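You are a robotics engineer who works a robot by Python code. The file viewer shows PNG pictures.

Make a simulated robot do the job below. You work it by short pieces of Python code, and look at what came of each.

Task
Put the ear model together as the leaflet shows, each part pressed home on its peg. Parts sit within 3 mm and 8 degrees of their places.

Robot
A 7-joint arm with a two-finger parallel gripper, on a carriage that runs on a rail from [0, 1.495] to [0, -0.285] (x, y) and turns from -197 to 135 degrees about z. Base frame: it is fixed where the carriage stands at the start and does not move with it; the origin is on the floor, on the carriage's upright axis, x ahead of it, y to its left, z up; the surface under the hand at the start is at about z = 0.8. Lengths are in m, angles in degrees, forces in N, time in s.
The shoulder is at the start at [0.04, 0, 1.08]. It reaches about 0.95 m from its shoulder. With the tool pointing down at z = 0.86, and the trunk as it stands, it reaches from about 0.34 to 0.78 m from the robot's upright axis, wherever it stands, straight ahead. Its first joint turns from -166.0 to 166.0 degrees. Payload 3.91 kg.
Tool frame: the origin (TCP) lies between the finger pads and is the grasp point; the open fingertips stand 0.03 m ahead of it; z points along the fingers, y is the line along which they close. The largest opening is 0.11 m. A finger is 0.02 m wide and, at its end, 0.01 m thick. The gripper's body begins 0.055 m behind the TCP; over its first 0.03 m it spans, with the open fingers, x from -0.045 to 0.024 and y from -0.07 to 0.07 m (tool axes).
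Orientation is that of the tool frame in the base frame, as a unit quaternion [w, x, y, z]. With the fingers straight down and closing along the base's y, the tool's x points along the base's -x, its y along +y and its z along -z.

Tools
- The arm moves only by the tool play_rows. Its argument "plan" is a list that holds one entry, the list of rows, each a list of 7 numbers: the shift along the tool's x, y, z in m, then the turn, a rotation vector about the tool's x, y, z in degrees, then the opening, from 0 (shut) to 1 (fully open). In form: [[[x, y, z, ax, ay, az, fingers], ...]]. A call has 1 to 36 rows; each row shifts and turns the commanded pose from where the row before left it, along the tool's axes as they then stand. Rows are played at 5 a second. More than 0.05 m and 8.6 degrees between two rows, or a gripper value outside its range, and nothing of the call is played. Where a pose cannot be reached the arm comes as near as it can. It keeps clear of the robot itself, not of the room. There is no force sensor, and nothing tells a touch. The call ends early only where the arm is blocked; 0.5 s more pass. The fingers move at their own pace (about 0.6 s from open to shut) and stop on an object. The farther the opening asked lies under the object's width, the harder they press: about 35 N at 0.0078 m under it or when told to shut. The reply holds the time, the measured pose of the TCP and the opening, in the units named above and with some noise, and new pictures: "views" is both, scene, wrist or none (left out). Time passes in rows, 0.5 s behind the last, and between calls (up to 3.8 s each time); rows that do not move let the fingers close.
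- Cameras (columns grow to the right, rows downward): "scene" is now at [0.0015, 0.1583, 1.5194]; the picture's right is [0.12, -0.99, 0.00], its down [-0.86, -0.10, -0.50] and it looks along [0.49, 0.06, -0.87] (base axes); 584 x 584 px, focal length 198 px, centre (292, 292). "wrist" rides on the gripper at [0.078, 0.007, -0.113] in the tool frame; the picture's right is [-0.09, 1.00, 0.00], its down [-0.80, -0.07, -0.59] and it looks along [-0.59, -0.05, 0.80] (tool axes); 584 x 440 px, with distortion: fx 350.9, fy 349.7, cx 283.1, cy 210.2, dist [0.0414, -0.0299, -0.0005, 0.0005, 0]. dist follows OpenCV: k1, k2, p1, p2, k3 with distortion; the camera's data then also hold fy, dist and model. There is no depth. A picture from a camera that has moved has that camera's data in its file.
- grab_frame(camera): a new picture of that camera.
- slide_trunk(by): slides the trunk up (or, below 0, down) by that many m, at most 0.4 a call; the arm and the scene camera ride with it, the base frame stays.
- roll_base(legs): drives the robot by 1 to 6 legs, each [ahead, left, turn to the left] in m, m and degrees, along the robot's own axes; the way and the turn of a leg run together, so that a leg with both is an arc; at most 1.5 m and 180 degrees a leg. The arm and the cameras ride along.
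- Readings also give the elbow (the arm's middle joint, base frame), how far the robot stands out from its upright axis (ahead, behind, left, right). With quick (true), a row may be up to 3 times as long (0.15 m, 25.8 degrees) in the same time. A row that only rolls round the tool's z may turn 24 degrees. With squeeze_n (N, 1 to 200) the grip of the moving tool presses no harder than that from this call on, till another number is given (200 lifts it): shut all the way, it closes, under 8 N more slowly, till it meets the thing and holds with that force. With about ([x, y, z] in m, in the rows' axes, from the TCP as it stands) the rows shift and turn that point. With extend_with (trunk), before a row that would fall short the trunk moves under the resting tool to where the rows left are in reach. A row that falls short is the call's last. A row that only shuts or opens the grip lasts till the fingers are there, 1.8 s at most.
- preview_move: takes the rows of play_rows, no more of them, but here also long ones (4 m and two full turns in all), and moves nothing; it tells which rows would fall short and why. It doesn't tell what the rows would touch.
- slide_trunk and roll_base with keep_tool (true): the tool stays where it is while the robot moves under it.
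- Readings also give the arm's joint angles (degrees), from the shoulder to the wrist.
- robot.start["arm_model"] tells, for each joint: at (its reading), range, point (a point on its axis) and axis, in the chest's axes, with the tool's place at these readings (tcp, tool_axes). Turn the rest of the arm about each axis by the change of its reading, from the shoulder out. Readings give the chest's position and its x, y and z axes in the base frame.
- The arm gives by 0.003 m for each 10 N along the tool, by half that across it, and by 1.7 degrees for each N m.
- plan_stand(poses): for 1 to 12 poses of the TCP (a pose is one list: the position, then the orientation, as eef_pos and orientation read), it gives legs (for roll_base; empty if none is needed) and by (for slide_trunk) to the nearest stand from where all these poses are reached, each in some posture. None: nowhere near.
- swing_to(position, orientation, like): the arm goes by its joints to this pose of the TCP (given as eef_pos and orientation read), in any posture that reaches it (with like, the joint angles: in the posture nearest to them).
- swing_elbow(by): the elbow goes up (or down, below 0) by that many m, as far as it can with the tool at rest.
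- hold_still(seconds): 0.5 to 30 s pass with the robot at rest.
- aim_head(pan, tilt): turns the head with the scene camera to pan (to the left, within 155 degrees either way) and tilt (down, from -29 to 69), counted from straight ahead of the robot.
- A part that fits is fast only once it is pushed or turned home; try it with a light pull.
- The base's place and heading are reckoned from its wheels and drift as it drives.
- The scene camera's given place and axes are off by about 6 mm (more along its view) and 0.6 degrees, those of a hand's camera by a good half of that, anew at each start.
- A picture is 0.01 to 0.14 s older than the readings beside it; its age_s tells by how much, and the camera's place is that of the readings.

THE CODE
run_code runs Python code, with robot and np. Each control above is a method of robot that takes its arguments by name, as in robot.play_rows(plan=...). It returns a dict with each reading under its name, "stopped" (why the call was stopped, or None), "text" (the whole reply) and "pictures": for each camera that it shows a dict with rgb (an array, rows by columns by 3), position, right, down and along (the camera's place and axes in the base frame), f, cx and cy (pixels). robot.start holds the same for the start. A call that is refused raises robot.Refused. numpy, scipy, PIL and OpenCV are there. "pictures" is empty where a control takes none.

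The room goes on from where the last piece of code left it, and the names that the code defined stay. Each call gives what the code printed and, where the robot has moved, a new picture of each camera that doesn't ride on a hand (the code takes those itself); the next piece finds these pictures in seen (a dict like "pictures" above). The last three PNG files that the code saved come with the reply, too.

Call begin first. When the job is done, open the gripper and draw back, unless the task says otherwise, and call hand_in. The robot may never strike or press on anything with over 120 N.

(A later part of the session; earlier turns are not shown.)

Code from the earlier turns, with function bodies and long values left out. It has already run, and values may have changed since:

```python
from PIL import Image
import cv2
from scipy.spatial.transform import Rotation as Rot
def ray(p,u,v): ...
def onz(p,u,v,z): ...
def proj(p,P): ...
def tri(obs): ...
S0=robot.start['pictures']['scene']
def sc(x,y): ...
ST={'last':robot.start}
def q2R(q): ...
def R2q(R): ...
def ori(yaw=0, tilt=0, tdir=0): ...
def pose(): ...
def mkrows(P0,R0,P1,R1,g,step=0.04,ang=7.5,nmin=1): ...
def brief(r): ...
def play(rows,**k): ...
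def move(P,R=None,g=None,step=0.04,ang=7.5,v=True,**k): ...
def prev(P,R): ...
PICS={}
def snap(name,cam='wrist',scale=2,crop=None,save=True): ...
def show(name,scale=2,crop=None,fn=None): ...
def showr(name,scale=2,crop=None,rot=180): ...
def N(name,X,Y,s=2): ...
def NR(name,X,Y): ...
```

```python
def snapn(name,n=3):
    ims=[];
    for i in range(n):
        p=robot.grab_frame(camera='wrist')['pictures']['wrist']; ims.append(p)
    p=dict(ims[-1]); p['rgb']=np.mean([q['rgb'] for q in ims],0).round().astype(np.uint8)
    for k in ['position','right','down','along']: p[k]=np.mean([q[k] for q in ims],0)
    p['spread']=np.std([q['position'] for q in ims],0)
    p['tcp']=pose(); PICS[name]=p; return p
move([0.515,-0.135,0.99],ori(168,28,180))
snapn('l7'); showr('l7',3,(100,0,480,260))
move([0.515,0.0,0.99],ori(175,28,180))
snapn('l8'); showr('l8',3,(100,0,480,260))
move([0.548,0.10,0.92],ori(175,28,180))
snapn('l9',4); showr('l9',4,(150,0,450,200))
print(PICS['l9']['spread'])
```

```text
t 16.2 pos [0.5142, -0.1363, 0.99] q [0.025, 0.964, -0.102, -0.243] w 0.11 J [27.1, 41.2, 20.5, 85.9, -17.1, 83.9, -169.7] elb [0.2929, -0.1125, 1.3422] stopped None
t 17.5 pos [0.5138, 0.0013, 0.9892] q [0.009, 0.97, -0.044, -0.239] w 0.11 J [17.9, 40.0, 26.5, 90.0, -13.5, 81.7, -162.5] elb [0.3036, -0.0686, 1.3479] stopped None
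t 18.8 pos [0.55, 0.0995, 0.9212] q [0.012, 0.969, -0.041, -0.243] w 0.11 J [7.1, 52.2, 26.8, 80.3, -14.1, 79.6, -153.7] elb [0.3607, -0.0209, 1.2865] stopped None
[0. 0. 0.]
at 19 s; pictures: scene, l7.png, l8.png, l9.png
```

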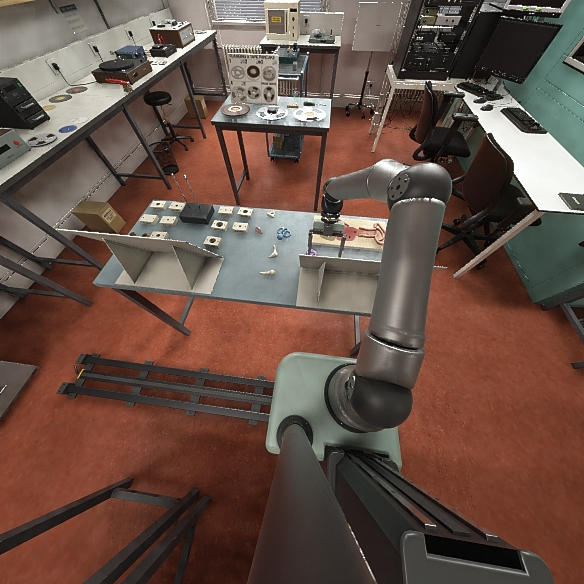

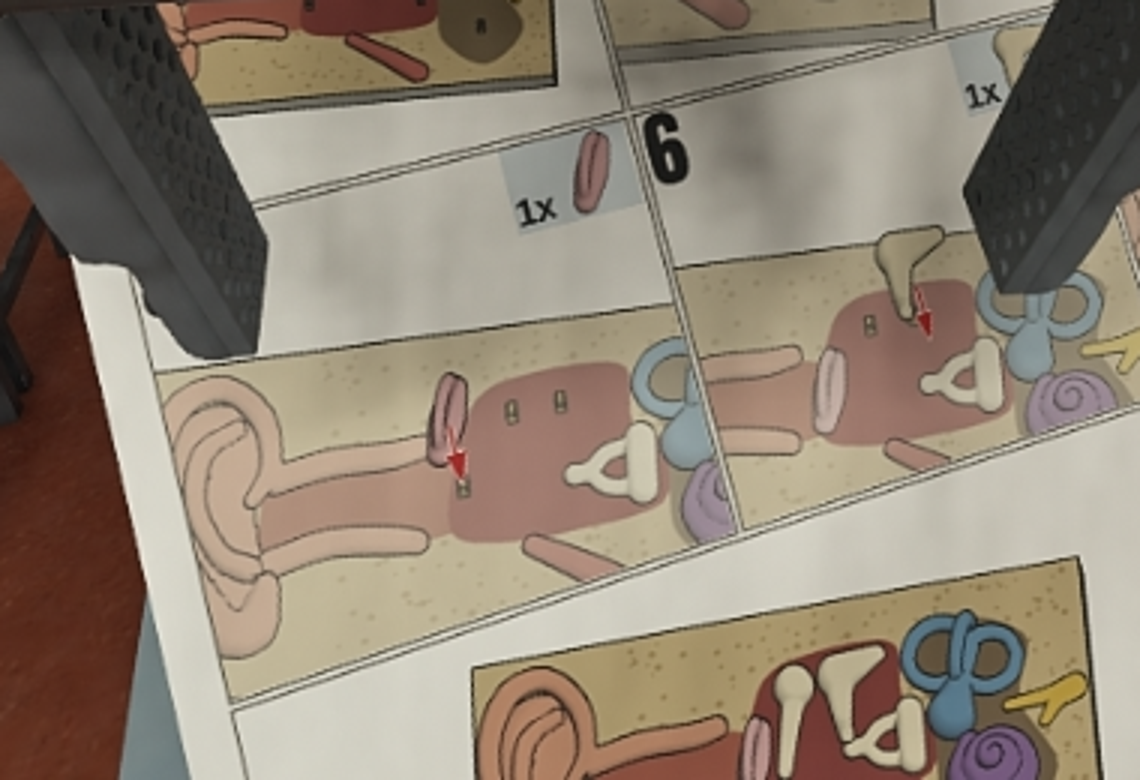

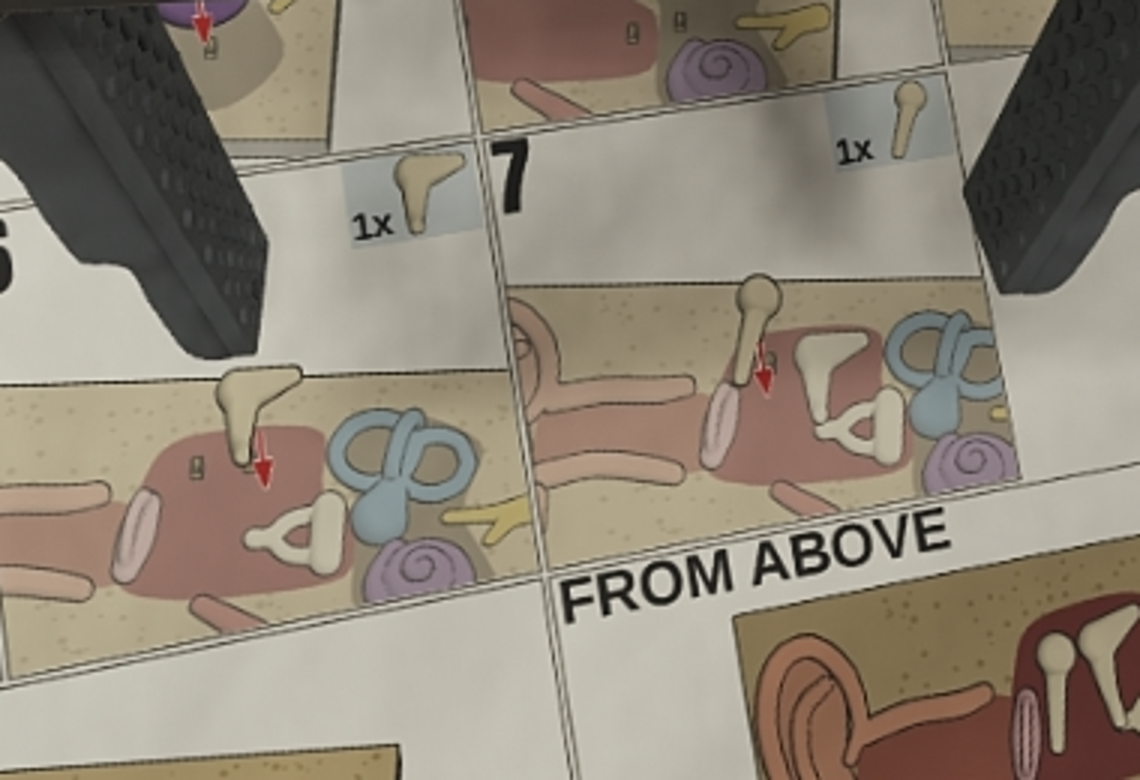

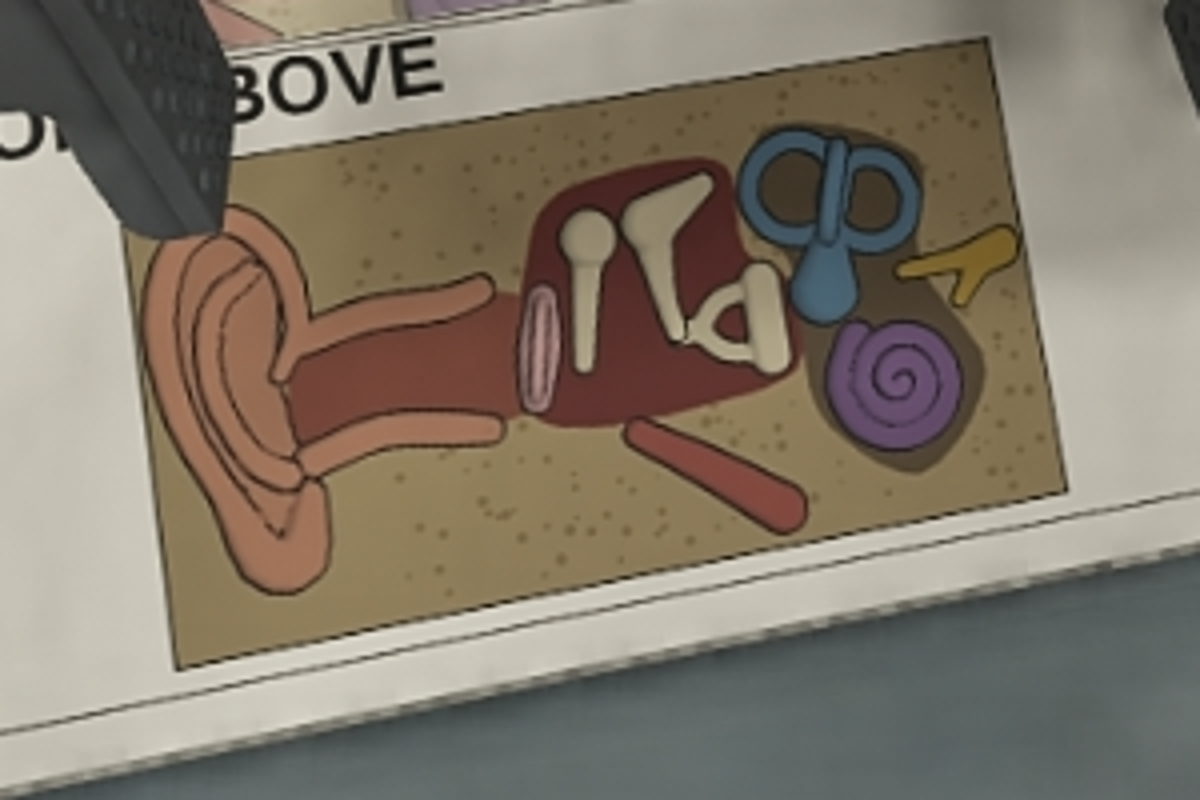

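```python
move([0.64,0.05,0.98],ori(170,10,180))
move([0.72,0.02,0.98],ori(160))
Ps=[];Qs=[];Cs=[]
for i in range(8):
    r=play([[0,0,0,0,0,0,1]],views='wrist'); Ps.append(r['eef_pos']);Qs.append(r['orientation']); p=r['pictures']['wrist']
    print(r['t'],r['eef_pos'],r['orientation'],r['joint angles'],p['position'],p['along'])
print(np.mean(Ps,0),np.std(Ps,0))
a=robot.grab_frame(camera='wrist')['pictures']['wrist']; b=robot.grab_frame(camera='wrist')['pictures']['wrist']
print(np.std(a['rgb'].astype(float)-b['rgb']),a['position'],b['position'])
print(r['text'])
```

```text
t 19.9 pos [0.6391, 0.0489, 0.9797] q [0.006, 0.993, -0.087, -0.085] w 0.11 J [9.9, 48.6, 25.3, 71.5, -17.7, 73.7, -154.4] elb [0.3494, -0.0369, 1.3033] stopped None
t 20.9 pos [0.7194, 0.02, 0.9808] q [0.002, 0.985, -0.172, 0.0] w 0.11 J [8.2, 55.6, 22.0, 56.1, -19.3, 71.5, -149.0] elb [0.372, -0.0358, 1.2697] stopped None
21.2 [0.7197, 0.0199, 0.9807] [0.003, 0.985, -0.172, 0.001] [8.2, 55.6, 22.0, 56.1, -19.3, 71.4, -149.1] [ 0.7924 -0.0137  1.0931] [-0.5399  0.2468 -0.8048]
21.5 [0.7196, 0.0199, 0.9807] [0.003, 0.985, -0.171, 0.001] [8.2, 55.6, 22.0, 56.1, -19.3, 71.4, -149.1] [ 0.7923 -0.0137  1.0931] [-0.5398  0.2467 -0.8048]
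21.8 [0.7195, 0.02, 0.9807] [0.003, 0.985, -0.171, 0.001] [8.2, 55.6, 22.0, 56.2, -19.3, 71.4, -149.1] [ 0.7923 -0.0136  1.0932] [-0.5399  0.2467 -0.8048]
22.1 [0.7195, 0.02, 0.9807] [0.003, 0.985, -0.171, 0.001] [8.2, 55.6, 22.0, 56.2, -19.3, 71.4, -149.1] [ 0.7923 -0.0136  1.0932] [-0.5399  0.2467 -0.8048]
22.4 [0.7195, 0.02, 0.9807] [0.003, 0.985, -0.171, 0.001] [8.2, 55.6, 22.0, 56.2, -19.3, 71.4, -149.1] [ 0.7923 -0.0136  1.0931] [-0.5399  0.2467 -0.8048]
22.7 [0.7195, 0.02, 0.9807] [0.003, 0.985, -0.171, 0.001] [8.2, 55.6, 22.0, 56.2, -19.3, 71.4, -149.1] [ 0.7923 -0.0136  1.0931] [-0.5399  0.2468 -0.8047]
23.0 [0.7195, 0.02, 0.9807] [0.003, 0.985, -0.171, 0.001] [8.2, 55.6, 22.0, 56.2, -19.3, 71.4, -149.1] [ 0.7923 -0.0136  1.0931] [-0.5399  0.2467 -0.8047]
23.3 [0.7195, 0.02, 0.9807] [0.003, 0.985, -0.171, 0.001] [8.2, 55.6, 22.0, 56.2, -19.3, 71.4, -149.1] [ 0.7923 -0.0136  1.0931] [-0.54    0.2468 -0.8047]
[0.7195 0.02   0.9807] [0.0001 0.     0.    ]
1.1688617445840517 [ 0.7923 -0.0136  1.0931] [ 0.7923 -0.0136  1.0931]
t: 23.3
eef_pos: [0.7195, 0.02, 0.9807]
orientation: [0.003, 0.985, -0.171, 0.001]
gripper_width: 0.11
joint angles: [8.2, 55.6, 22.0, 56.2, -19.3, 71.4, -149.1]
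elbow: [0.3704, -0.0328, 1.2678]
joints allow a turn about the tool's z of: [350.0, -30.0]
trunk travel left (down, up): [-0.525, 0.065]
robot x, y, heading: [0.004, -0.0006, 0.1]
stands out: [0.818, 0.209, 1.705, 0.495]
chest position: [-0.0, -0.0004, 1.0799]
chest axes: [[1.0, 0.0, 0.0], [0.0, 1.0, 0.0], [0.0, 0.0, 1.0]]
head pan, tilt: [6.8, 60.1]
at 23 s; pictures: scene
```

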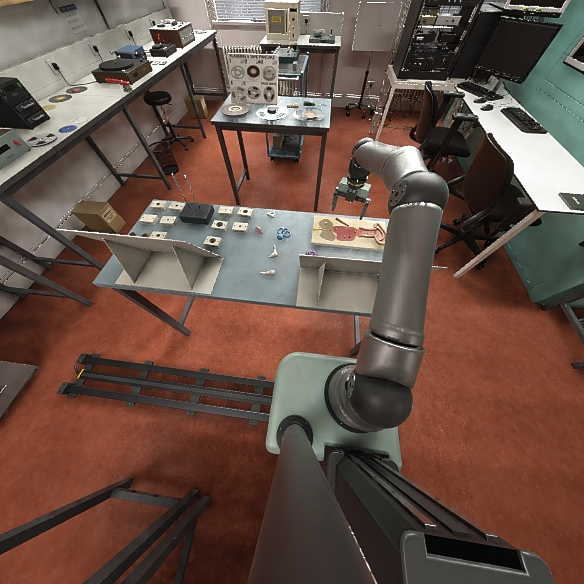

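```python
def settle(n=2): return play([[0,0,0,0,0,0,ST['g']]]*n)
views=[((0.74,0.04,0.95),160,0,0),((0.74,0.06,0.92),120,0,0),((0.75,0.0,0.97),90,0,0),((0.76,0.05,0.92),60,8,0),((0.75,-0.02,0.95),30,0,0),((0.76,0.03,0.92),0,10,0),((0.75,0.0,1.0),0,0,0),((0.74,0.05,0.93),-40,0,0),((0.75,0.02,0.93),-80,0,0),((0.74,0.03,0.97),-120,0,0),((0.73,0.04,0.92),-150,0,0),((0.75,0.0,0.95),-90,20,90),((0.77,0.03,0.93),0,15,90),((0.77,0.03,0.93),0,15,-90)]
for i,(P,y,t,d) in enumerate(views):
    if i==12: move(P,ori(-45),v=False)
    move(P,ori(y,t,d)); settle(); snapn('c%d'%i,2)
def sheet(names,fn,cols=4,crop=(0,0,584,280),scale=0.75):
    w=int((crop[2]-crop[0])*scale);h=int((crop[3]-crop[1])*scale)
    im=Image.new('RGB',(w*cols,h*((len(names)+cols-1)//cols)))
    for i,n in enumerate(names): im.paste(Image.fromarray(PICS[n]['rgb']).crop(crop).resize((w,h),Image.BICUBIC),((i%cols)*w,(i//cols)*h))
    im.save(fn)
sheet(['c%d'%i for i in range(14)],'sheet.png',3,scale=0.9)
```

```text
t 24.2 pos [0.7419, 0.0401, 0.95] q [-0.002, 0.984, -0.177, -0.002] w 0.11 J [5.1, 62.1, 21.6, 48.0, -19.7, 72.9, -148.3] elb [0.3924, -0.0177, 1.2258] stopped None
t 26.3 pos [0.7387, 0.0605, 0.9193] q [0.0, 0.867, -0.499, 0.001] w 0.11 J [0.9, 62.5, 14.3, 50.5, -13.7, 68.2, -109.2] elb [0.3911, 0.0035, 1.2249] stopped None
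t 28.3 pos [0.7502, -0.0011, 0.9702] q [-0.001, -0.706, 0.709, 0.0] w 0.11 J [3.4, 61.8, 9.3, 42.8, -8.5, 76.0, -86.6] elb [0.3947, -0.015, 1.2276] stopped None
t 30.3 pos [0.7596, 0.0506, 0.9212] q [0.062, -0.497, 0.865, -0.032] w 0.11 J [-2.5, 60.4, 3.7, 53.9, -4.2, 57.8, -53.7] elb [0.3902, 0.0174, 1.2347] stopped None
t 32.2 pos [0.7491, -0.019, 0.9493] q [-0.001, -0.26, 0.966, 0.0] w 0.11 J [1.1, 62.5, -1.3, 44.5, 1.3, 73.2, -32.2] elb [0.3927, -0.0068, 1.2206] stopped None
t 34.1 pos [0.7594, 0.0279, 0.9201] q [0.088, 0.003, 0.996, 0.001] w 0.11 J [-5.7, 58.9, -6.9, 57.2, 6.8, 54.1, -0.6] elb [0.3827, 0.0279, 1.2468] stopped None
t 35.6 pos [0.7514, 0.0022, 0.9995] q [-0.003, 0.001, 1.0, -0.001] w 0.11 J [-2.5, 61.5, -6.9, 38.7, 6.0, 80.3, -1.7] elb [0.3938, 0.0105, 1.2284] stopped None
t 37.8 pos [0.7396, 0.0503, 0.9283] q [0.004, 0.344, 0.939, -0.001] w 0.11 J [-9.6, 61.8, -13.1, 50.3, 12.2, 68.5, 39.0] elb [0.3881, 0.0499, 1.228] stopped None
t 39.9 pos [0.7506, 0.0215, 0.9299] q [-0.002, 0.642, 0.767, -0.001] w 0.11 J [-8.7, 65.2, -19.5, 44.4, 18.7, 72.9, 74.4] elb [0.3989, 0.043, 1.2034] stopped None
t 42.0 pos [0.7395, 0.0279, 0.9713] q [0.0, 0.868, 0.497, 0.0] w 0.11 J [-13.5, 61.4, -29.0, 48.1, 26.2, 75.4, 111.9] elb [0.3854, 0.0604, 1.2334] stopped None
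t 44.0 pos [0.7296, 0.0411, 0.9218] q [-0.001, 0.966, 0.257, 0.001] w 0.11 J [-17.5, 63.4, -33.0, 54.7, 31.5, 69.4, 139.2] elb [0.3835, 0.0871, 1.2215] stopped None
t 46.7 pos [0.749, 0.0006, 0.9485] q [-0.12, 0.698, 0.696, 0.123] w 0.11 J [0.9, 64.3, -13.0, 43.8, 32.1, 77.2, 74.8] elb [0.3978, -0.0115, 1.2103] stopped None
t 50.9 pos [0.7715, 0.0296, 0.93] q [0.0, -0.001, 0.991, 0.133] w 0.11 J [1.3, 71.2, -1.9, 31.0, 17.4, 78.9, -5.6] elb [0.4122, -0.0097, 1.1669] stopped None
t 52.9 pos [0.7693, 0.0315, 0.9302] q [-0.002, -0.003, 0.991, -0.133] w 0.11 J [-10.5, 73.5, -16.8, 27.6, 0.9, 81.3, 4.9] elb [0.4066, 0.0588, 1.1558] stopped None
at 53 s; pictures: scene, sheet.png
```

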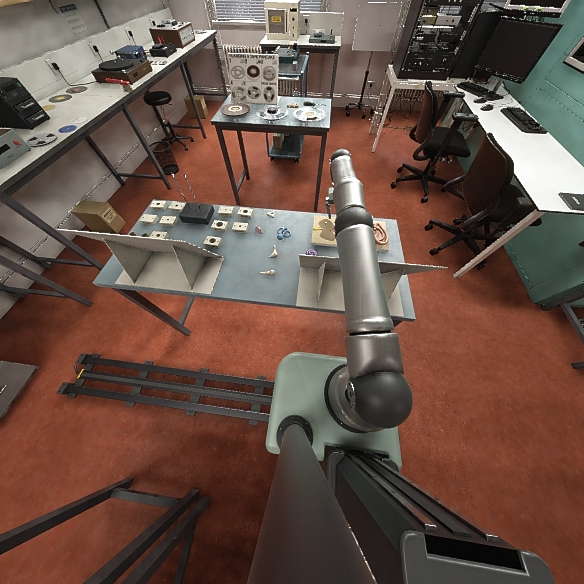

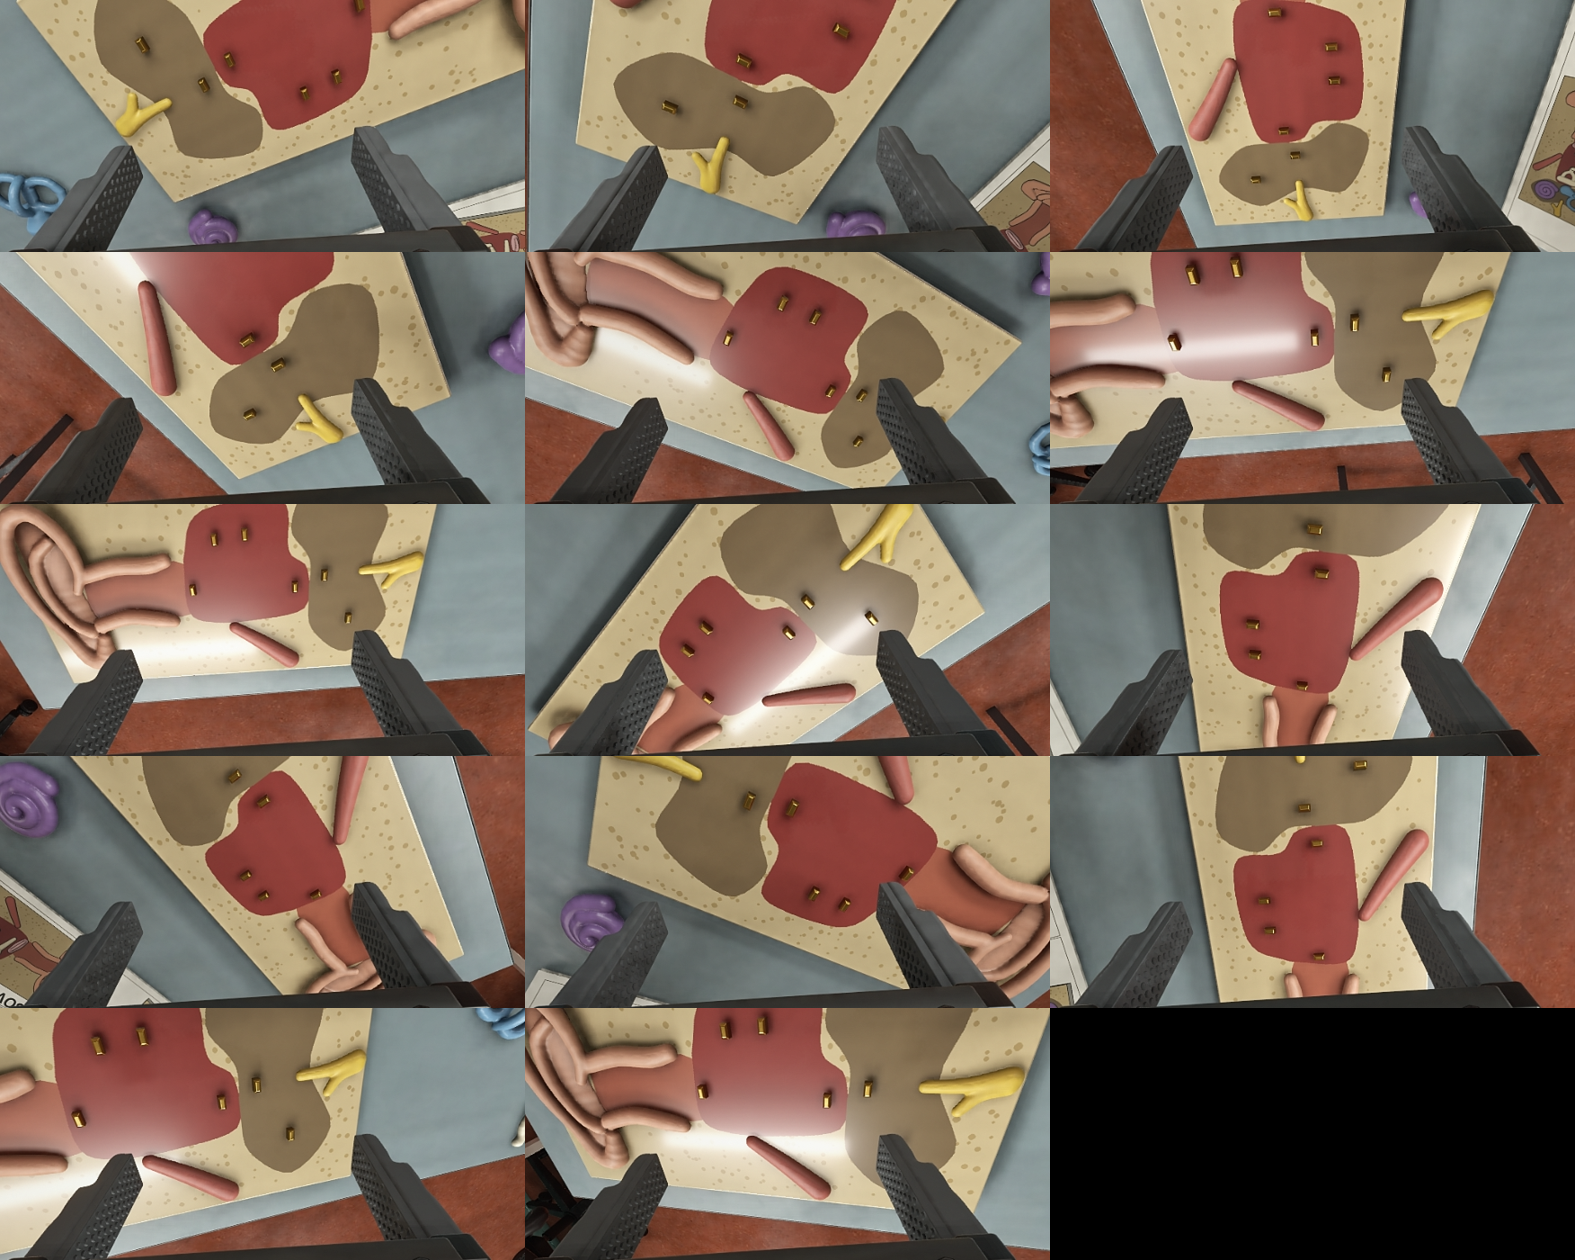

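```python
from scipy.optimize import least_squares
def corr(p,x):
    # x: shift (camera axes, m), rotvec (camera axes, rad)
    M=np.stack([p['right'],p['down'],p['along']],1)
    U,_,Vt=np.linalg.svd(M);M=U@Vt
    q=dict(p); q['position']=p['position']+M@x[:3]
    M2=M@Rot.from_rotvec(x[3:6]).as_matrix()
    q['right'],q['down'],q['along']=M2.T
    return q
GM=np.ones((440,584),np.uint8)*255
for poly in [[(0,270),(30,262),(75,195),(125,155),(152,155),(165,197),(122,275),(430,252),(386,185),(388,135),(420,134),(460,170),(520,245),(584,245),(584,440),(0,440)]]:
    cv2.fillPoly(GM,[np.array(poly,np.int32)],0)
def rect(p,z,x0,x1,y0,y1,res=0.0005,mask=False):
    # rows = x increasing downward, cols = y increasing to the right (as the leaflet's view from above)
    xs=np.arange(x0,x1,res);ys=np.arange(y0,y1,res)
    X,Y=np.meshgrid(xs,ys,indexing='ij')
    uv=proj(p,np.stack([X.ravel(),Y.ravel(),np.full(X.size,z)],1)).astype(np.float32)
    mu=uv[:,0].reshape(X.shape);mv=uv[:,1].reshape(X.shape)
    im=cv2.remap(p['rgb'],mu,mv,cv2.INTER_CUBIC)
    if mask: return im,cv2.remap(GM,mu,mv,cv2.INTER_NEAREST)
    return im
def onz_many(p,uv,z):
    K=np.array([[p['f'],0,p['cx']],[0,p['fy'],p['cy']],[0,0,1]])
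    xy=cv2.undistortPoints(np.array(uv,float).reshape(-1,1,2),K,np.array(p['dist']))[:,0]
    d=xy[:,:1]*p['right']+xy[:,1:]*p['down']+p['along']
    return p['position']+d*((z-p['position'][2])/d[:,2])[:,None]
BX=(0.65,0.86,-0.21,0.16)
names=['c%d'%i for i in range(14)]+['b1','b2']
ims=[rect(PICS[n],0.82,*BX) for n in names[:6]]
Image.fromarray(np.vstack([np.hstack(ims[i:i+2]) for i in (0,2,4)])).save('r.png')
```

```text
at 53 s; pictures: r.png
```

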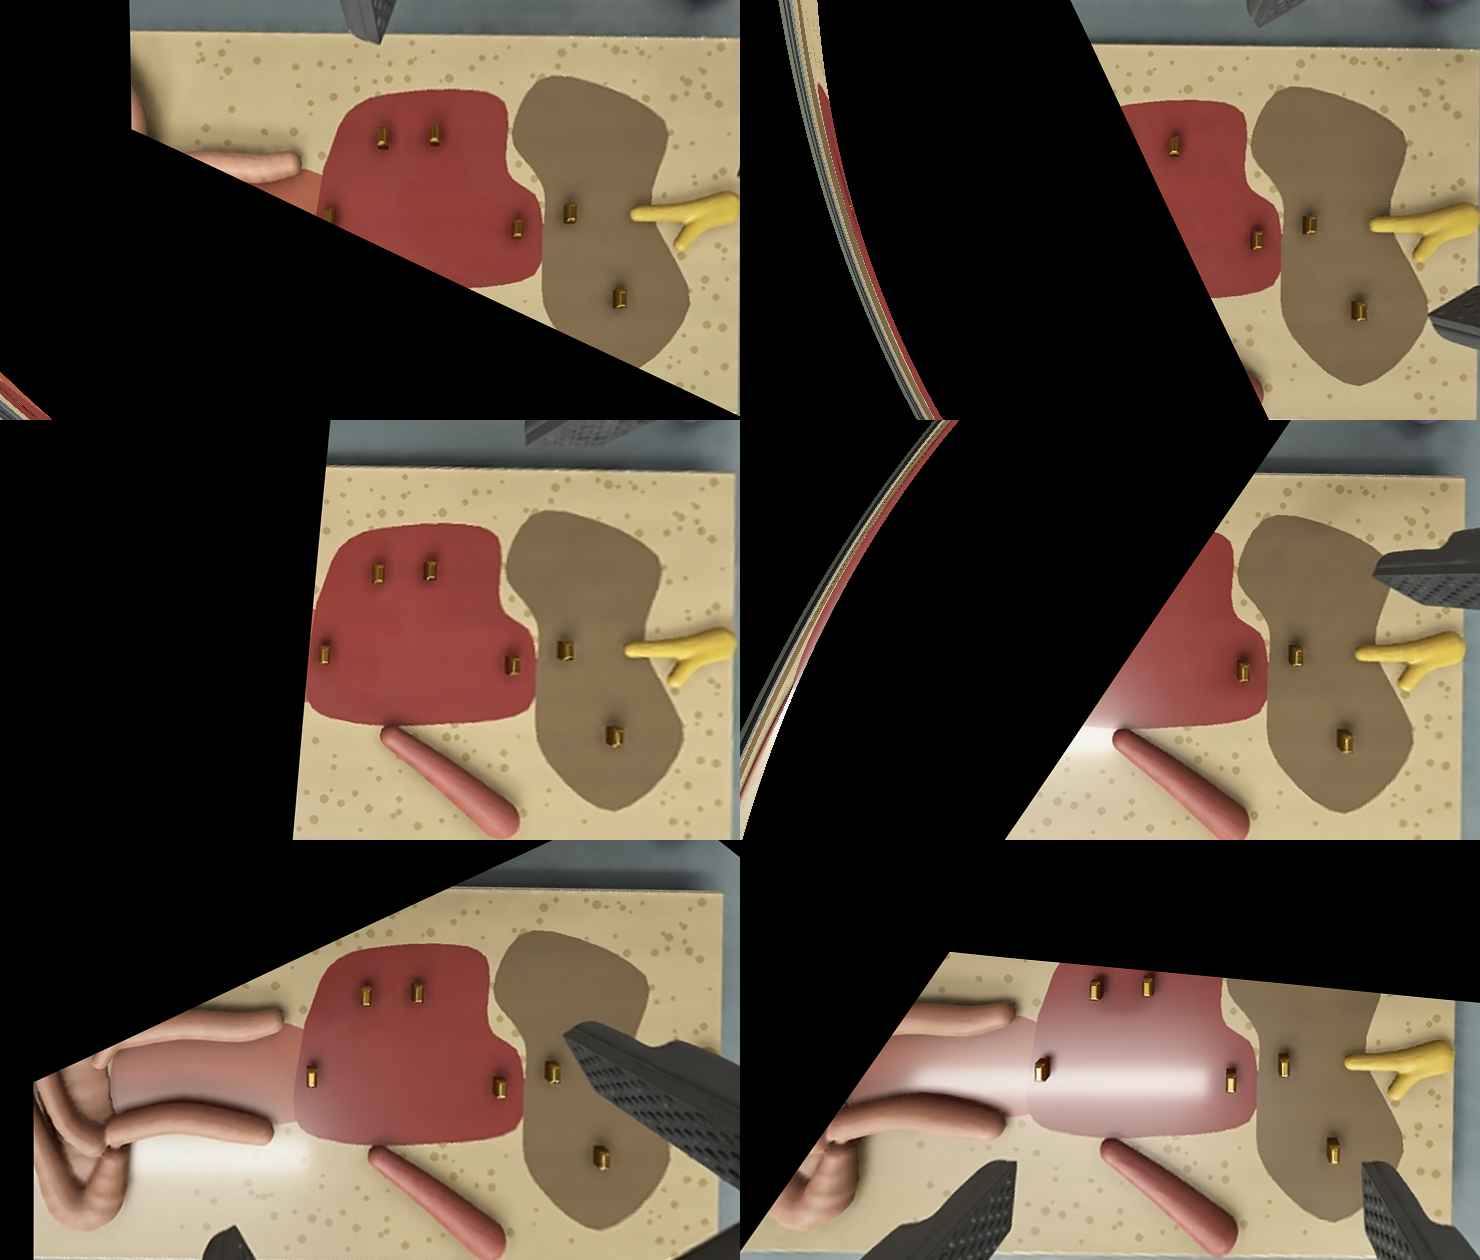

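```python
def rect(p,z,x0,x1,y0,y1,res=0.0005,mask=False):
    xs=np.arange(x0,x1-1e-9,res);ys=np.arange(y0,y1-1e-9,res)
    X,Y=np.meshgrid(xs,ys,indexing='ij')
    PP=np.stack([X.ravel(),Y.ravel(),np.full(X.size,z)],1)
    uv=proj(p,PP).astype(np.float32)
    D=PP-p['position']; bad=(D@p['along'])/np.linalg.norm(D,axis=1)<0.62
    uv[bad]=-50
    mu=uv[:,0].reshape(X.shape);mv=uv[:,1].reshape(X.shape)
    im=cv2.remap(p['rgb'],mu,mv,cv2.INTER_CUBIC)
    if mask: return im,cv2.remap(GM,mu,mv,cv2.INTER_NEAREST)
    return im
BX=(0.65,0.88,-0.22,0.18); RES=0.0005
def hp(im):
    g=np.log(im[...,2].astype(np.float32)+20)
    return cv2.GaussianBlur(g,(0,0),0.8)-cv2.GaussianBlur(g,(0,0),5)
def match_all(names,x,z,search,hw=16):
    Rr={}
    for n in names:
        q=corr(PICS[n],x); im,m=rect(q,z,*BX,RES,True)
        f=im.astype(int)
        # board colours only: beige, brown or dark red paint
        hsv=cv2.cvtColor(im,cv2.COLOR_RGB2HSV)
        beige=(hsv[...,0]>=15)&(hsv[...,0]<=28)&(hsv[...,1]>25)&(hsv[...,1]<150)&(hsv[...,2]>70)
        ok=((m>0)&beige).astype(np.uint8)
        ok=cv2.morphologyEx(ok,cv2.MORPH_CLOSE,np.ones((3,3)))
        Rr[n]=(q,hp(im),cv2.erode(ok,np.ones((2*hw+5,2*hw+5))))
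    M=[]
    for i,a in enumerate(names):
        qa,ga,oa=Rr[a]
        pts=cv2.goodFeaturesToTrack(ga,60,0.02,18,mask=oa,blockSize=9)
        if pts is None: continue
        for b in names[i+1:]:
            qb,gb,ob=Rr[b]
            for c,r_ in pts[:,0].astype(int):
                s=search+hw
                if r_<s or c<s or r_+s>=ga.shape[0] or c+s>=ga.shape[1]: continue
                T=ga[r_-hw:r_+hw+1,c-hw:c+hw+1]
                C=cv2.matchTemplate(gb[r_-s:r_+s+1,c-s:c+s+1],T,cv2.TM_CCOEFF_NORMED)
                _,mx,_,(j,k)=cv2.minMaxLoc(C)
                if mx<0.75 or j in(0,2*search) or k in (0,2*search): continue
                if not ob[r_+k-search,c+j-search]: continue
                dj=0.5*(C[k,j-1]-C[k,j+1])/(C[k,j-1]-2*mx+C[k,j+1]); dk=0.5*(C[k-1,j]-C[k+1,j])/(C[k-1,j]-2*mx+C[k+1,j])
                Pa=[BX[0]+r_*RES,BX[2]+c*RES,z];Pb=[BX[0]+(r_+k+dk-search)*RES,BX[2]+(c+j+dj-search)*RES,z]
                M.append((i,names.index(b),*proj(qa,Pa)[0],*proj(qb,Pb)[0]))
    return np.array(M)
def resid(v,M,names):
    A=np.zeros((len(M),3));B=A.copy()
    for i,n in enumerate(names):
        q=corr(PICS[n],v[:6])
        s=M[:,0]==i
        if s.any(): A[s]=onz_many(q,M[s,2:4],v[6])
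        s=M[:,1]==i
        if s.any(): B[s]=onz_many(q,M[s,4:6],v[6])
    return ((A-B)[:,:2]*1000).ravel()
v=np.r_[np.zeros(6),0.82]
for search in (26,8,6):
    M=match_all(names,v[:6],v[6],search)
    sol=least_squares(resid,v,args=(M,names),loss='soft_l1',f_scale=0.3,x_scale=0.001); v=sol.x
    e=np.linalg.norm(sol.fun.reshape(-1,2),axis=1)
    print(len(M),v[:3]*1000,np.degrees(v[3:6]),v[6],np.percentile(e,[50,90,99]))
E=sol.fun.reshape(-1,2)
for i,n in enumerate(names):
    d=np.vstack([E[M[:,0]==i],-E[M[:,1]==i]]); print(n,len(d),np.median(d,0) if len(d) else '')
```

```text
1555 [ 5.6695 -1.96   -1.0475] [ 0.1265 -0.1318  0.656 ] 0.821341364750417 [1.0291 1.8386 9.4312]
1783 [ 5.7208 -2.1559 -1.0635] [ 0.0987 -0.0831  0.5568] 0.8214917053538436 [1.0619 1.8856 2.6928]
1803 [ 5.6667 -2.1493 -1.0803] [ 0.0969 -0.079   0.5684] 0.8215434431070552 [1.0552 1.8735 2.5884]
c0 234 [-0.4741 -1.0659]
c1 255 [ 0.0727 -0.1573]
c2 347 [ 0.3747 -0.4297]
c3 228 [ 0.3934 -0.9726]
c4 288 [1.2065 0.5225]
c5 141 [-0.9946  0.072 ]
c6 147 [-0.6269  0.2096]
c7 167 [0.4303 0.3862]
c8 204 [0.6583 0.1032]
c9 212 [-0.4541  0.1721]
c10 194 [-0.7466 -0.0802]
c11 205 [-1.2142 -0.0901]
c12 172 [0.6274 0.1458]
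c13 107 [-0.5656 -0.3773]
b1 317 [-0.4938  0.2321]
b2 388 [0.4676 0.1796]
at 53 s; pictures: none, as the robot has not moved
```

```python
JJ={'c0':[5.1,62.1,21.6,48.0,-19.7,72.9,-148.3],'c1':[0.9,62.5,14.3,50.5,-13.7,68.2,-109.2],'c2':[3.4,61.8,9.3,42.8,-8.5,76.0,-86.6],'c3':[-2.5,60.4,3.7,53.9,-4.2,57.8,-53.7],'c4':[1.1,62.5,-1.3,44.5,1.3,73.2,-32.2],'c5':[-5.7,58.9,-6.9,57.2,6.8,54.1,-0.6],'c6':[-2.5,61.5,-6.9,38.7,6.0,80.3,-1.7],'c7':[-9.6,61.8,-13.1,50.3,12.2,68.5,39.0],'c8':[-8.7,65.2,-19.5,44.4,18.7,72.9,74.4],'c9':[-13.5,61.4,-29.0,48.1,26.2,75.4,111.9],'c10':[-17.5,63.4,-33.0,54.7,31.5,69.4,139.2],'c11':[0.9,64.3,-13.0,43.8,32.1,77.2,74.8],'c12':[1.3,71.2,-1.9,31.0,17.4,78.9,-5.6],'c13':[-10.5,73.5,-16.8,27.6,0.9,81.3,4.9],'b1':[5.8,41.8,6.4,56.7,-4.4,81.8,-0.3],'b2':[12.4,46.6,21.8,53.0,-15.7,82.5,-80.3]}
JP={'c0':[8.2,55.6,22.0,56.2,-19.3,71.4,-149.1],'b1':[25.9,13.2,2.6,90.3,-0.6,76.5,-23.2],'b2':JJ['b1']}
for i in range(1,14): JP['c%d'%i]=JJ['c%d'%(i-1)]
AM=robot.start['arm_model']
def fk(J,chest=(0,0,1.0797)):
    R=np.eye(3);t=np.array(chest,float);ax=[];pt=[]
    for j in range(7):
        a=np.array(AM['axis'][j]);a/=np.linalg.norm(a);c=np.array(AM['point'][j])
        ax.append(R@a);pt.append(R@c+t)
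        Rj=Rot.from_rotvec(a*np.radians(J[j]-AM['at'][j])).as_matrix()
        t=t+R@(c-Rj@c);R=R@Rj
    return R@np.array(AM['tcp'])+t,R@np.array(AM['tool_axes']).T,np.array(ax),np.array(pt)
for n in names[:14]: print(n,(fk(JJ[n])[0]-PICS[n]['tcp'][0])*1000)
def jcorr(p,J,dq):
    _,_,ax,pt=fk(J)
    w=(ax*dq[:,None]).sum(0); dp=(np.cross(ax,p['position']-pt)*dq[:,None]).sum(0)
    q=dict(p); q['position']=p['position']+dp; Rr=Rot.from_rotvec(w)
    for k in ['right','down','along']: q[k]=Rr.apply(p[k])
    return q
def resid2(v,mode):
    A=np.zeros((len(M),3));B=A.copy()
    for i,n in enumerate(names):
        dq=np.zeros(7)
        if 'o' in mode: dq=dq+v[7:14]
        if 'b' in mode: dq=dq+v[14:21]*np.clip((np.array(JJ[n])-JP[n])/0.5,-1,1)
        q=corr(jcorr(PICS[n],JJ[n],dq),v[:6])
        s=M[:,0]==i
        if s.any(): A[s]=onz_many(q,M[s,2:4],v[6])
        s=M[:,1]==i
        if s.any(): B[s]=onz_many(q,M[s,4:6],v[6])
    return np.r_[((A-B)[:,:2]*1000).ravel(),v[7:]*300]
for mode in ['o','b','ob']:
    s2=least_squares(resid2,np.r_[v,np.zeros(14)],args=(mode,),loss='soft_l1',f_scale=0.5,x_scale=0.001); w=s2.x
    e=np.linalg.norm(s2.fun[:-14].reshape(-1,2),axis=1)
    print(mode,w[:3]*1000,np.degrees(w[3:6]),w[6],np.degrees(w[7:14]),np.degrees(w[14:]),np.percentile(e,[50,90,99]))
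```

```text
c0 [-1.2193  1.6269 -1.4727]
c1 [-0.8296  0.1818 -0.3679]
c2 [-0.5063 -0.4481 -0.4018]
c3 [ 0.0635  0.219  -3.0626]
c4 [-0.4158 -0.3365 -1.4547]
c5 [ 0.7243  2.1813 -0.6948]
c6 [-0.1675  0.8496 -3.6001]
c7 [ 0.1922  0.6202 -0.8366]
c8 [-0.1799 -0.7063 -1.6374]
c9 [-0.0971  0.8632 -0.0831]
c10 [-0.6038 -0.2432 -2.2235]
c11 [-0.0915 -0.7366 -0.5893]
c12 [-0.3689  1.2779  0.0457]
c13 [ 0.2349 -0.579  -1.7136]
o [ 4.9992 -3.7475 -1.0083] [-0.1625  0.1841  0.3314] 0.8190490265520283 [ 9.1728 -0.1022 -0.2415  0.1797 -0.0157 -0.4092  0.0788] [0. 0. 0. 0. 0. 0. 0.] [0.8018 1.5118 2.1997]
b [ 5.8251 -5.0523  0.3864] [-0.1226  0.0174  0.3127] 0.8178315778036339 [-0.  0. -0.  0.  0. -0.  0.] [ 0.021   0.0181 -0.062  -0.0308 -0.0495 -0.0481  0.0743] [0.8702 1.7539 2.3634]
ob [ 5.295  -5.2524 -0.093 ] [-0.1865  0.1514  0.1859] 0.8182189333853831 [ 0.0923 -0.0747 -0.3715  0.2116  0.1211 -0.3137  0.0185] [ 0.0292  0.0226 -0.0424  0.0017 -0.0041 -0.0091  0.0656] [0.6978 1.4421 2.249 ]
at 53 s; pictures: none, as the robot has not moved
```

```python
def vcorr(p,d):
    q=dict(p); q['position']=p['position']+d[:3]; Rr=Rot.from_rotvec(d[3:6])
    for k in ['right','down','along']: q[k]=Rr.apply(p[k])
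    return q
def icorr(p,k):
    q=dict(p); q['f']=p['f']*(1+k[0]); q['fy']=p['fy']*(1+k[0]); q['cx']=p['cx']+k[1]*350; q['cy']=p['cy']+k[2]*350
    return q
def resid3(v,intr,sp,sr):
    A=np.zeros((len(M),3));B=A.copy();D=v[10:].reshape(-1,6)
    for i,n in enumerate(names):
        q=corr(vcorr(PICS[n],D[i]),v[:6])
        if intr: q=icorr(q,v[7:10])
        s=M[:,0]==i
        if s.any(): A[s]=onz_many(q,M[s,2:4],v[6])
        s=M[:,1]==i
        if s.any(): B[s]=onz_many(q,M[s,4:6],v[6])
    return np.r_[((A-B)[:,:2]*1000).ravel()/0.3,v[7:10]*100,(D[:,:3]/sp).ravel(),(D[:,3:]/sr).ravel()]
for intr in (0,1):
    s3=least_squares(resid3,np.r_[v,np.zeros(3+6*len(names))],args=(intr,0.0007,0.002),loss='soft_l1',f_scale=1.5,x_scale=0.001); w=s3.x
    e=np.linalg.norm(s3.fun[:2*len(M)].reshape(-1,2),axis=1)*.3
    print(intr,w[:3]*1000,np.degrees(w[3:6]),w[6],w[7:10],np.percentile(e,[50,90,99]))
    D=w[10:].reshape(-1,6)
    for i,n in enumerate(names): print(n,np.round(D[i,:3]*1000,2),np.round(np.degrees(D[i,3:]),2))
    if not intr: W3=w.copy()
# camera as given, in the tool frame, per view
for n in names:
    P,R=PICS[n]['tcp']; print(n,R.inv().apply(PICS[n]['position']-P),R.inv().apply(PICS[n]['along']),R.inv().apply(PICS[n]['right']))
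```

```text
0 [ 5.5379 -2.1282 -2.7256] [-0.0207  0.0448  0.3322] 0.8220999075288762 [ 0. -0. -0.] [0.0925 0.3458 0.824 ]
c0 [-0.43  0.22 -0.26] [ 0.13 -0.07 -0.1 ]
c1 [-0.14  0.35  0.59] [-0.09  0.07 -0.02]
c2 [ 0.22  0.48 -0.98] [0.03 0.09 0.04]
c3 [-1.39  0.09  2.34] [-0.03  0.05  0.05]
c4 [-0.89 -0.72 -0.58] [-0.01 -0.05  0.1 ]
c5 [ 0.18 -0.1   0.55] [-0.02 -0.05  0.02]
c6 [ 0.34  0.11 -0.12] [-0.07 -0.04 -0.08]
c7 [-0.23 -0.83 -0.72] [-0.    0.07  0.07]
c8 [-0.2   0.09  0.65] [-0.    0.03 -0.04]
c9 [ 0.13 -0.03  0.02] [-0.03  0.    0.08]
c10 [ 0.81 -0.39  0.39] [ 0.05  0.04 -0.15]
c11 [ 0.62  0.35 -0.16] [-0.04 -0.06  0.06]
c12 [-1.06 -0.04 -0.1 ] [ 0.03 -0.01 -0.01]
c13 [0.12 0.19 0.99] [ 0.03 -0.   -0.06]
b1 [ 0.57  0.02 -0.5 ] [-0.06  0.03 -0.09]
b2 [ 0.68 -0.02 -0.99] [-0.05  0.11  0.08]
1 [ 5.2903 -2.128  -3.3819] [-0.1224  0.0525  0.2723] 0.8225936964435084 [ 0.0039 -0.0011  0.0018] [0.0856 0.3382 0.8161]
c0 [-0.16  0.42 -0.34] [ 0.07 -0.01 -0.06]
c1 [-0.21  0.26  0.51] [-0.1   0.08 -0.02]
c2 [ 0.11  0.49 -0.99] [0.02 0.07 0.02]
c3 [-1.47  0.08  2.3 ] [-0.03  0.04  0.04]
c4 [-0.84 -0.59 -0.49] [-0.02 -0.04  0.09]
c5 [ 0.21 -0.14  0.61] [-0.02 -0.05  0.01]
c6 [ 0.36  0.01 -0.16] [-0.05 -0.03 -0.06]
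c7 [-0.17 -0.97 -0.79] [-0.02  0.06  0.07]
c8 [-0.15  0.05  0.59] [-0.03  0.03 -0.05]
c9 [ 0.1  -0.01  0.02] [-0.05 -0.01  0.08]
c10 [ 0.56 -0.36  0.36] [-0.01 -0.01 -0.12]
c11 [ 0.55  0.37 -0.13] [-0.05 -0.07  0.06]
c12 [-1.05 -0.09  0.  ] [ 0.02  0.02 -0.  ]
c13 [0.14 0.2  0.98] [-0.   -0.01 -0.07]
b1 [ 0.64  0.24 -0.38] [-0.09  0.06 -0.09]
b2 [ 0.57 -0.23 -1.14] [-0.05  0.06  0.06]
c0 [ 0.0779  0.0079 -0.1134] [-0.5912 -0.0492  0.805 ] [-0.0855  0.9964 -0.0018]
c1 [ 0.0789  0.0073 -0.1132] [-0.5929 -0.0515  0.8036] [-0.0857  0.9963  0.0007]
c2 [ 0.0788  0.0081 -0.1141] [-0.59   -0.0542  0.8055] [-0.0893  0.996   0.0015]
c3 [ 0.0787  0.0054 -0.1091] [-0.5925 -0.0527  0.8039] [-0.0888  0.996  -0.0002]
c4 [ 0.0782  0.0062 -0.113 ] [-0.5919 -0.052   0.8043] [-0.09    0.9959 -0.002 ]
c5 [ 0.0779  0.0074 -0.1127] [-0.5922 -0.0533  0.804 ] [-0.0875  0.9962  0.0016]
c6 [ 0.0794  0.0063 -0.1107] [-0.5935 -0.0531  0.8031] [-0.0885  0.9961  0.0004]
c7 [ 0.0776  0.007  -0.1141] [-0.5929 -0.0537  0.8035] [-0.0905  0.9959 -0.0003]
c8 [ 0.0762  0.0068 -0.1121] [-0.5919 -0.0528  0.8043] [-0.0873  0.9961  0.0012]
c9 [ 0.0774  0.007  -0.1133] [-0.5903 -0.0547  0.8053] [-0.0912  0.9958  0.0008]
c10 [ 0.077   0.0071 -0.112 ] [-0.5926 -0.0493  0.804 ] [-0.0831  0.9966 -0.0002]
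c11 [ 0.0774  0.0067 -0.1135] [-0.5922 -0.0535  0.804 ] [-0.0896  0.9959  0.0003]
c12 [ 0.0775  0.0074 -0.1133] [-0.5906 -0.0528  0.8053] [-0.0879  0.9961  0.0009]
c13 [ 0.0783  0.0059 -0.111 ] [-0.5938 -0.0529  0.8028] [-0.0881  0.9961  0.0006]
b1 [ 0.0798  0.0073 -0.1126] [-0.5936 -0.0502  0.8031] [-0.0851  0.9964 -0.0006]
b2 [ 0.0785  0.0065 -0.1134] [-0.5928 -0.0532  0.8036] [-0.0898  0.9959 -0.0002]
at 53 s; pictures: none, as the robot has not moved
```

```python
r=move([0.75,0.0,1.0],ori(0))
import time
for i in range(4):
    g=robot.grab_frame(camera='wrist'); p=g['pictures']['wrist']; print('grab',p['position'],p['along'],p['age_s'],[k for k in g.keys()])
for i in range(6):
    r=play([[0,0,0,0,0,0,1]],views='wrist'); p=r['pictures']['wrist']
    print(r['t'],r['eef_pos'],r['joint angles'],r['chest position'],p['position'],p['along'])
r=move([0.76,0.05,0.92],ori(30,8,0))
for i in range(5):
    r=robot.hold_still(seconds=0.5); ST['last']=r; p=robot.grab_frame(camera='wrist')['pictures']['wrist']
    print(r['t'],r['eef_pos'],r['joint angles'],r['chest position'],p['position'],p['along'])
```

```text
t 54.5 pos [0.7493, -0.0001, 0.9991] q [0.002, 0.002, 1.0, 0.001] w 0.11 J [-3.3, 60.3, -9.6, 41.2, 8.7, 78.7, -3.1] elb [0.3876, 0.0168, 1.2388] stopped None
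grab [0.6712 0.0057 1.112 ] [ 0.5971 -0.0501 -0.8006] 0.034 ['stopped', 'text', 'taken', 'pictures']
grab [0.6712 0.0057 1.112 ] [ 0.5971 -0.0501 -0.8006] 0.034 ['stopped', 'text', 'taken', 'pictures']
grab [0.6712 0.0057 1.112 ] [ 0.5971 -0.0501 -0.8006] 0.034 ['stopped', 'text', 'taken', 'pictures']
grab [0.6712 0.0057 1.112 ] [ 0.5971 -0.0501 -0.8006] 0.034 ['stopped', 'text', 'taken', 'pictures']
54.7 [0.7492, -0.0004, 0.999] [-3.3, 60.4, -9.7, 41.1, 8.7, 78.8, -3.1] [-0.0001, -0.0004, 1.0796] [0.6711 0.0055 1.1119] [ 0.5965 -0.051  -0.801 ]
55.0 [0.7492, -0.0004, 0.9988] [-3.3, 60.4, -9.7, 41.0, 8.7, 78.8, -3.1] [-0.0001, -0.0004, 1.0796] [0.6712 0.0056 1.1118] [ 0.5962 -0.0514 -0.8012]
55.3 [0.7492, -0.0004, 0.9988] [-3.3, 60.4, -9.7, 41.0, 8.7, 78.8, -3.1] [-0.0, -0.0004, 1.0796] [0.6712 0.0056 1.1117] [ 0.5961 -0.0515 -0.8012]
55.6 [0.7492, -0.0004, 0.9988] [-3.3, 60.4, -9.7, 41.0, 8.7, 78.8, -3.1] [-0.0, -0.0004, 1.0796] [0.6712 0.0056 1.1117] [ 0.5961 -0.0515 -0.8012]
55.9 [0.7492, -0.0004, 0.9988] [-3.3, 60.4, -9.7, 41.0, 8.7, 78.8, -3.1] [-0.0, -0.0004, 1.0796] [0.6712 0.0056 1.1117] [ 0.5961 -0.0515 -0.8012]
56.2 [0.7492, -0.0004, 0.9988] [-3.3, 60.4, -9.7, 41.0, 8.7, 78.8, -3.1] [-0.0, -0.0004, 1.0796] [0.6712 0.0056 1.1117] [ 0.5962 -0.0515 -0.8012]
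t 57.7 pos [0.76, 0.0504, 0.9203] q [0.065, -0.26, 0.963, -0.018] w 0.11 J [-7.1, 60.8, -6.8, 53.1, 6.3, 58.7, -28.9] elb [0.3873, 0.0377, 1.232] stopped None
58.2 [0.7599, 0.0501, 0.9208] [-7.1, 60.8, -6.8, 53.2, 6.3, 58.7, -28.8] [-0.0, -0.0004, 1.0802] [0.674  0.0151 1.0228] [ 0.6422  0.2496 -0.7248]
58.7 [0.7604, 0.0485, 0.9216] [-7.1, 60.8, -6.8, 53.1, 6.3, 58.7, -28.8] [-0.0, -0.0004, 1.0802] [0.674  0.0151 1.0229] [ 0.6423  0.2495 -0.7248]
59.2 [0.7604, 0.0485, 0.9216] [-7.1, 60.8, -6.8, 53.1, 6.3, 58.7, -28.8] [-0.0, -0.0004, 1.0802] [0.674  0.0151 1.0229] [ 0.6422  0.2494 -0.7248]
59.7 [0.7604, 0.0485, 0.9216] [-7.1, 60.8, -6.8, 53.1, 6.3, 58.7, -28.8] [-0.0, -0.0004, 1.0802] [0.6741 0.0151 1.0229] [ 0.6422  0.2495 -0.7248]
60.2 [0.7604, 0.0485, 0.9216] [-7.1, 60.8, -6.8, 53.1, 6.3, 58.7, -28.8] [-0.0, -0.0004, 1.0802] [0.6741 0.0151 1.0229] [ 0.6422  0.2495 -0.7248]
at 60 s; pictures: scene
```

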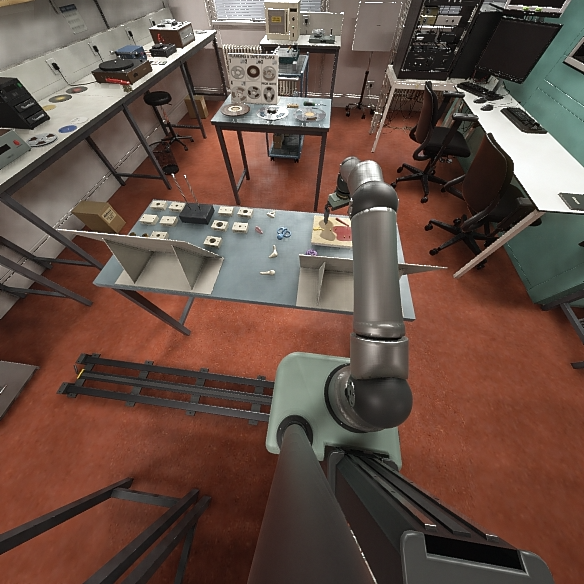

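```python
XC=W3[:6].copy(); ZB=W3[6]; D3=W3[10:].reshape(-1,6)
CAM={n:corr(vcorr(PICS[n],D3[i]),XC) for i,n in enumerate(names)}
# test: camera from joint readings
for n in names:
    P,R,_,_=fk(JJ[n]); q=CAM[n]; print(n,np.round(R.T@(q['position']-P)*1000,1),R.T@q['along'],R.T@q['right'], np.round(PICS[n]['tcp'][1].inv().apply(q['position']-PICS[n]['tcp'][0])*1000,1))
MR=0.00025
stack=[]
for n in names:
    im,m=rect(CAM[n],ZB,*BX,MR,True); im=im.astype(np.float32); im[cv2.erode(m,np.ones((9,9)))==0]=np.nan
    stack.append(im)
import warnings; warnings.simplefilter('ignore')
MAP=np.nan_to_num(np.nanmedian(np.array(stack),0)).astype(np.uint8)
Image.fromarray(MAP).save('map.png'); print(MAP.shape)
showr('l9',4,(130,0,450,200))
```

```text
c0 [  81.8   15.3 -115.5] [-0.5906 -0.0551  0.8051] [-0.0946  0.9955 -0.0012] [  80.2   13.7 -114.1]
c1 [  81.9   12.3 -115.1] [-0.5926 -0.048   0.804 ] [-0.0886  0.9961 -0.0058] [  81.3   13.1 -114.7]
c2 [  80.9   12.7 -114.4] [-0.5919 -0.0485  0.8046] [-0.088   0.9961 -0.0047] [  81.1   13.7 -114. ]
c3 [  82.    11.8 -115.6] [-0.5923 -0.0512  0.8041] [-0.0899  0.9959 -0.0028] [  82.    12.2 -112.6]
c4 [  81.6   12.  -114.8] [-0.593  -0.0512  0.8036] [-0.0899  0.9959 -0.0029] [  82.1   11.8 -113.4]
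c5 [  81.    10.8 -115. ] [-0.5928 -0.0519  0.8037] [-0.0909  0.9959 -0.0028] [  80.4   13.1 -114.1]
c6 [  81.6   11.3 -115.2] [-0.5934 -0.0533  0.8031] [-0.0935  0.9956 -0.003 ] [  81.9   12.2 -111.5]
c7 [  79.7   11.3 -115.2] [-0.5921 -0.052   0.8042] [-0.0913  0.9958 -0.0028] [  80.    12.  -114.3]
c8 [  80.    12.3 -115.2] [-0.5934 -0.05    0.8034] [-0.0895  0.996  -0.0042] [  79.2   12.4 -113.7]
c9 [  79.8   13.  -114.2] [-0.5928 -0.0493  0.8038] [-0.0886  0.9961 -0.0042] [  80.3   13.  -114.3]
c10 [  81.    13.7 -115.5] [-0.5927 -0.0502  0.8038] [-0.0895  0.996  -0.0038] [  80.4   13.7 -113.3]
c11 [  81.2   13.1 -114.6] [-0.5916 -0.0502  0.8047] [-0.0908  0.9959 -0.0046] [  80.5   13.1 -114.2]
c12 [  81.1   12.1 -114.4] [-0.5916 -0.0529  0.8045] [-0.0946  0.9955 -0.0041] [  81.4   13.2 -114.2]
c13 [  81.4   11.7 -114.7] [-0.5947 -0.0521  0.8022] [-0.0928  0.9957 -0.0042] [  81.    11.6 -112.9]
b1 [  81.8   13.1 -113.2] [-0.5933 -0.0503  0.8034] [-0.0914  0.9958 -0.0052] [  82.1   13.2 -113.1]
b2 [  81.8   12.4 -113.7] [-0.592  -0.0509  0.8043] [-0.091   0.9958 -0.004 ] [  81.3   11.6 -113.3]
(920, 1600, 3)
at 60 s; pictures: map.png, l9.png
```

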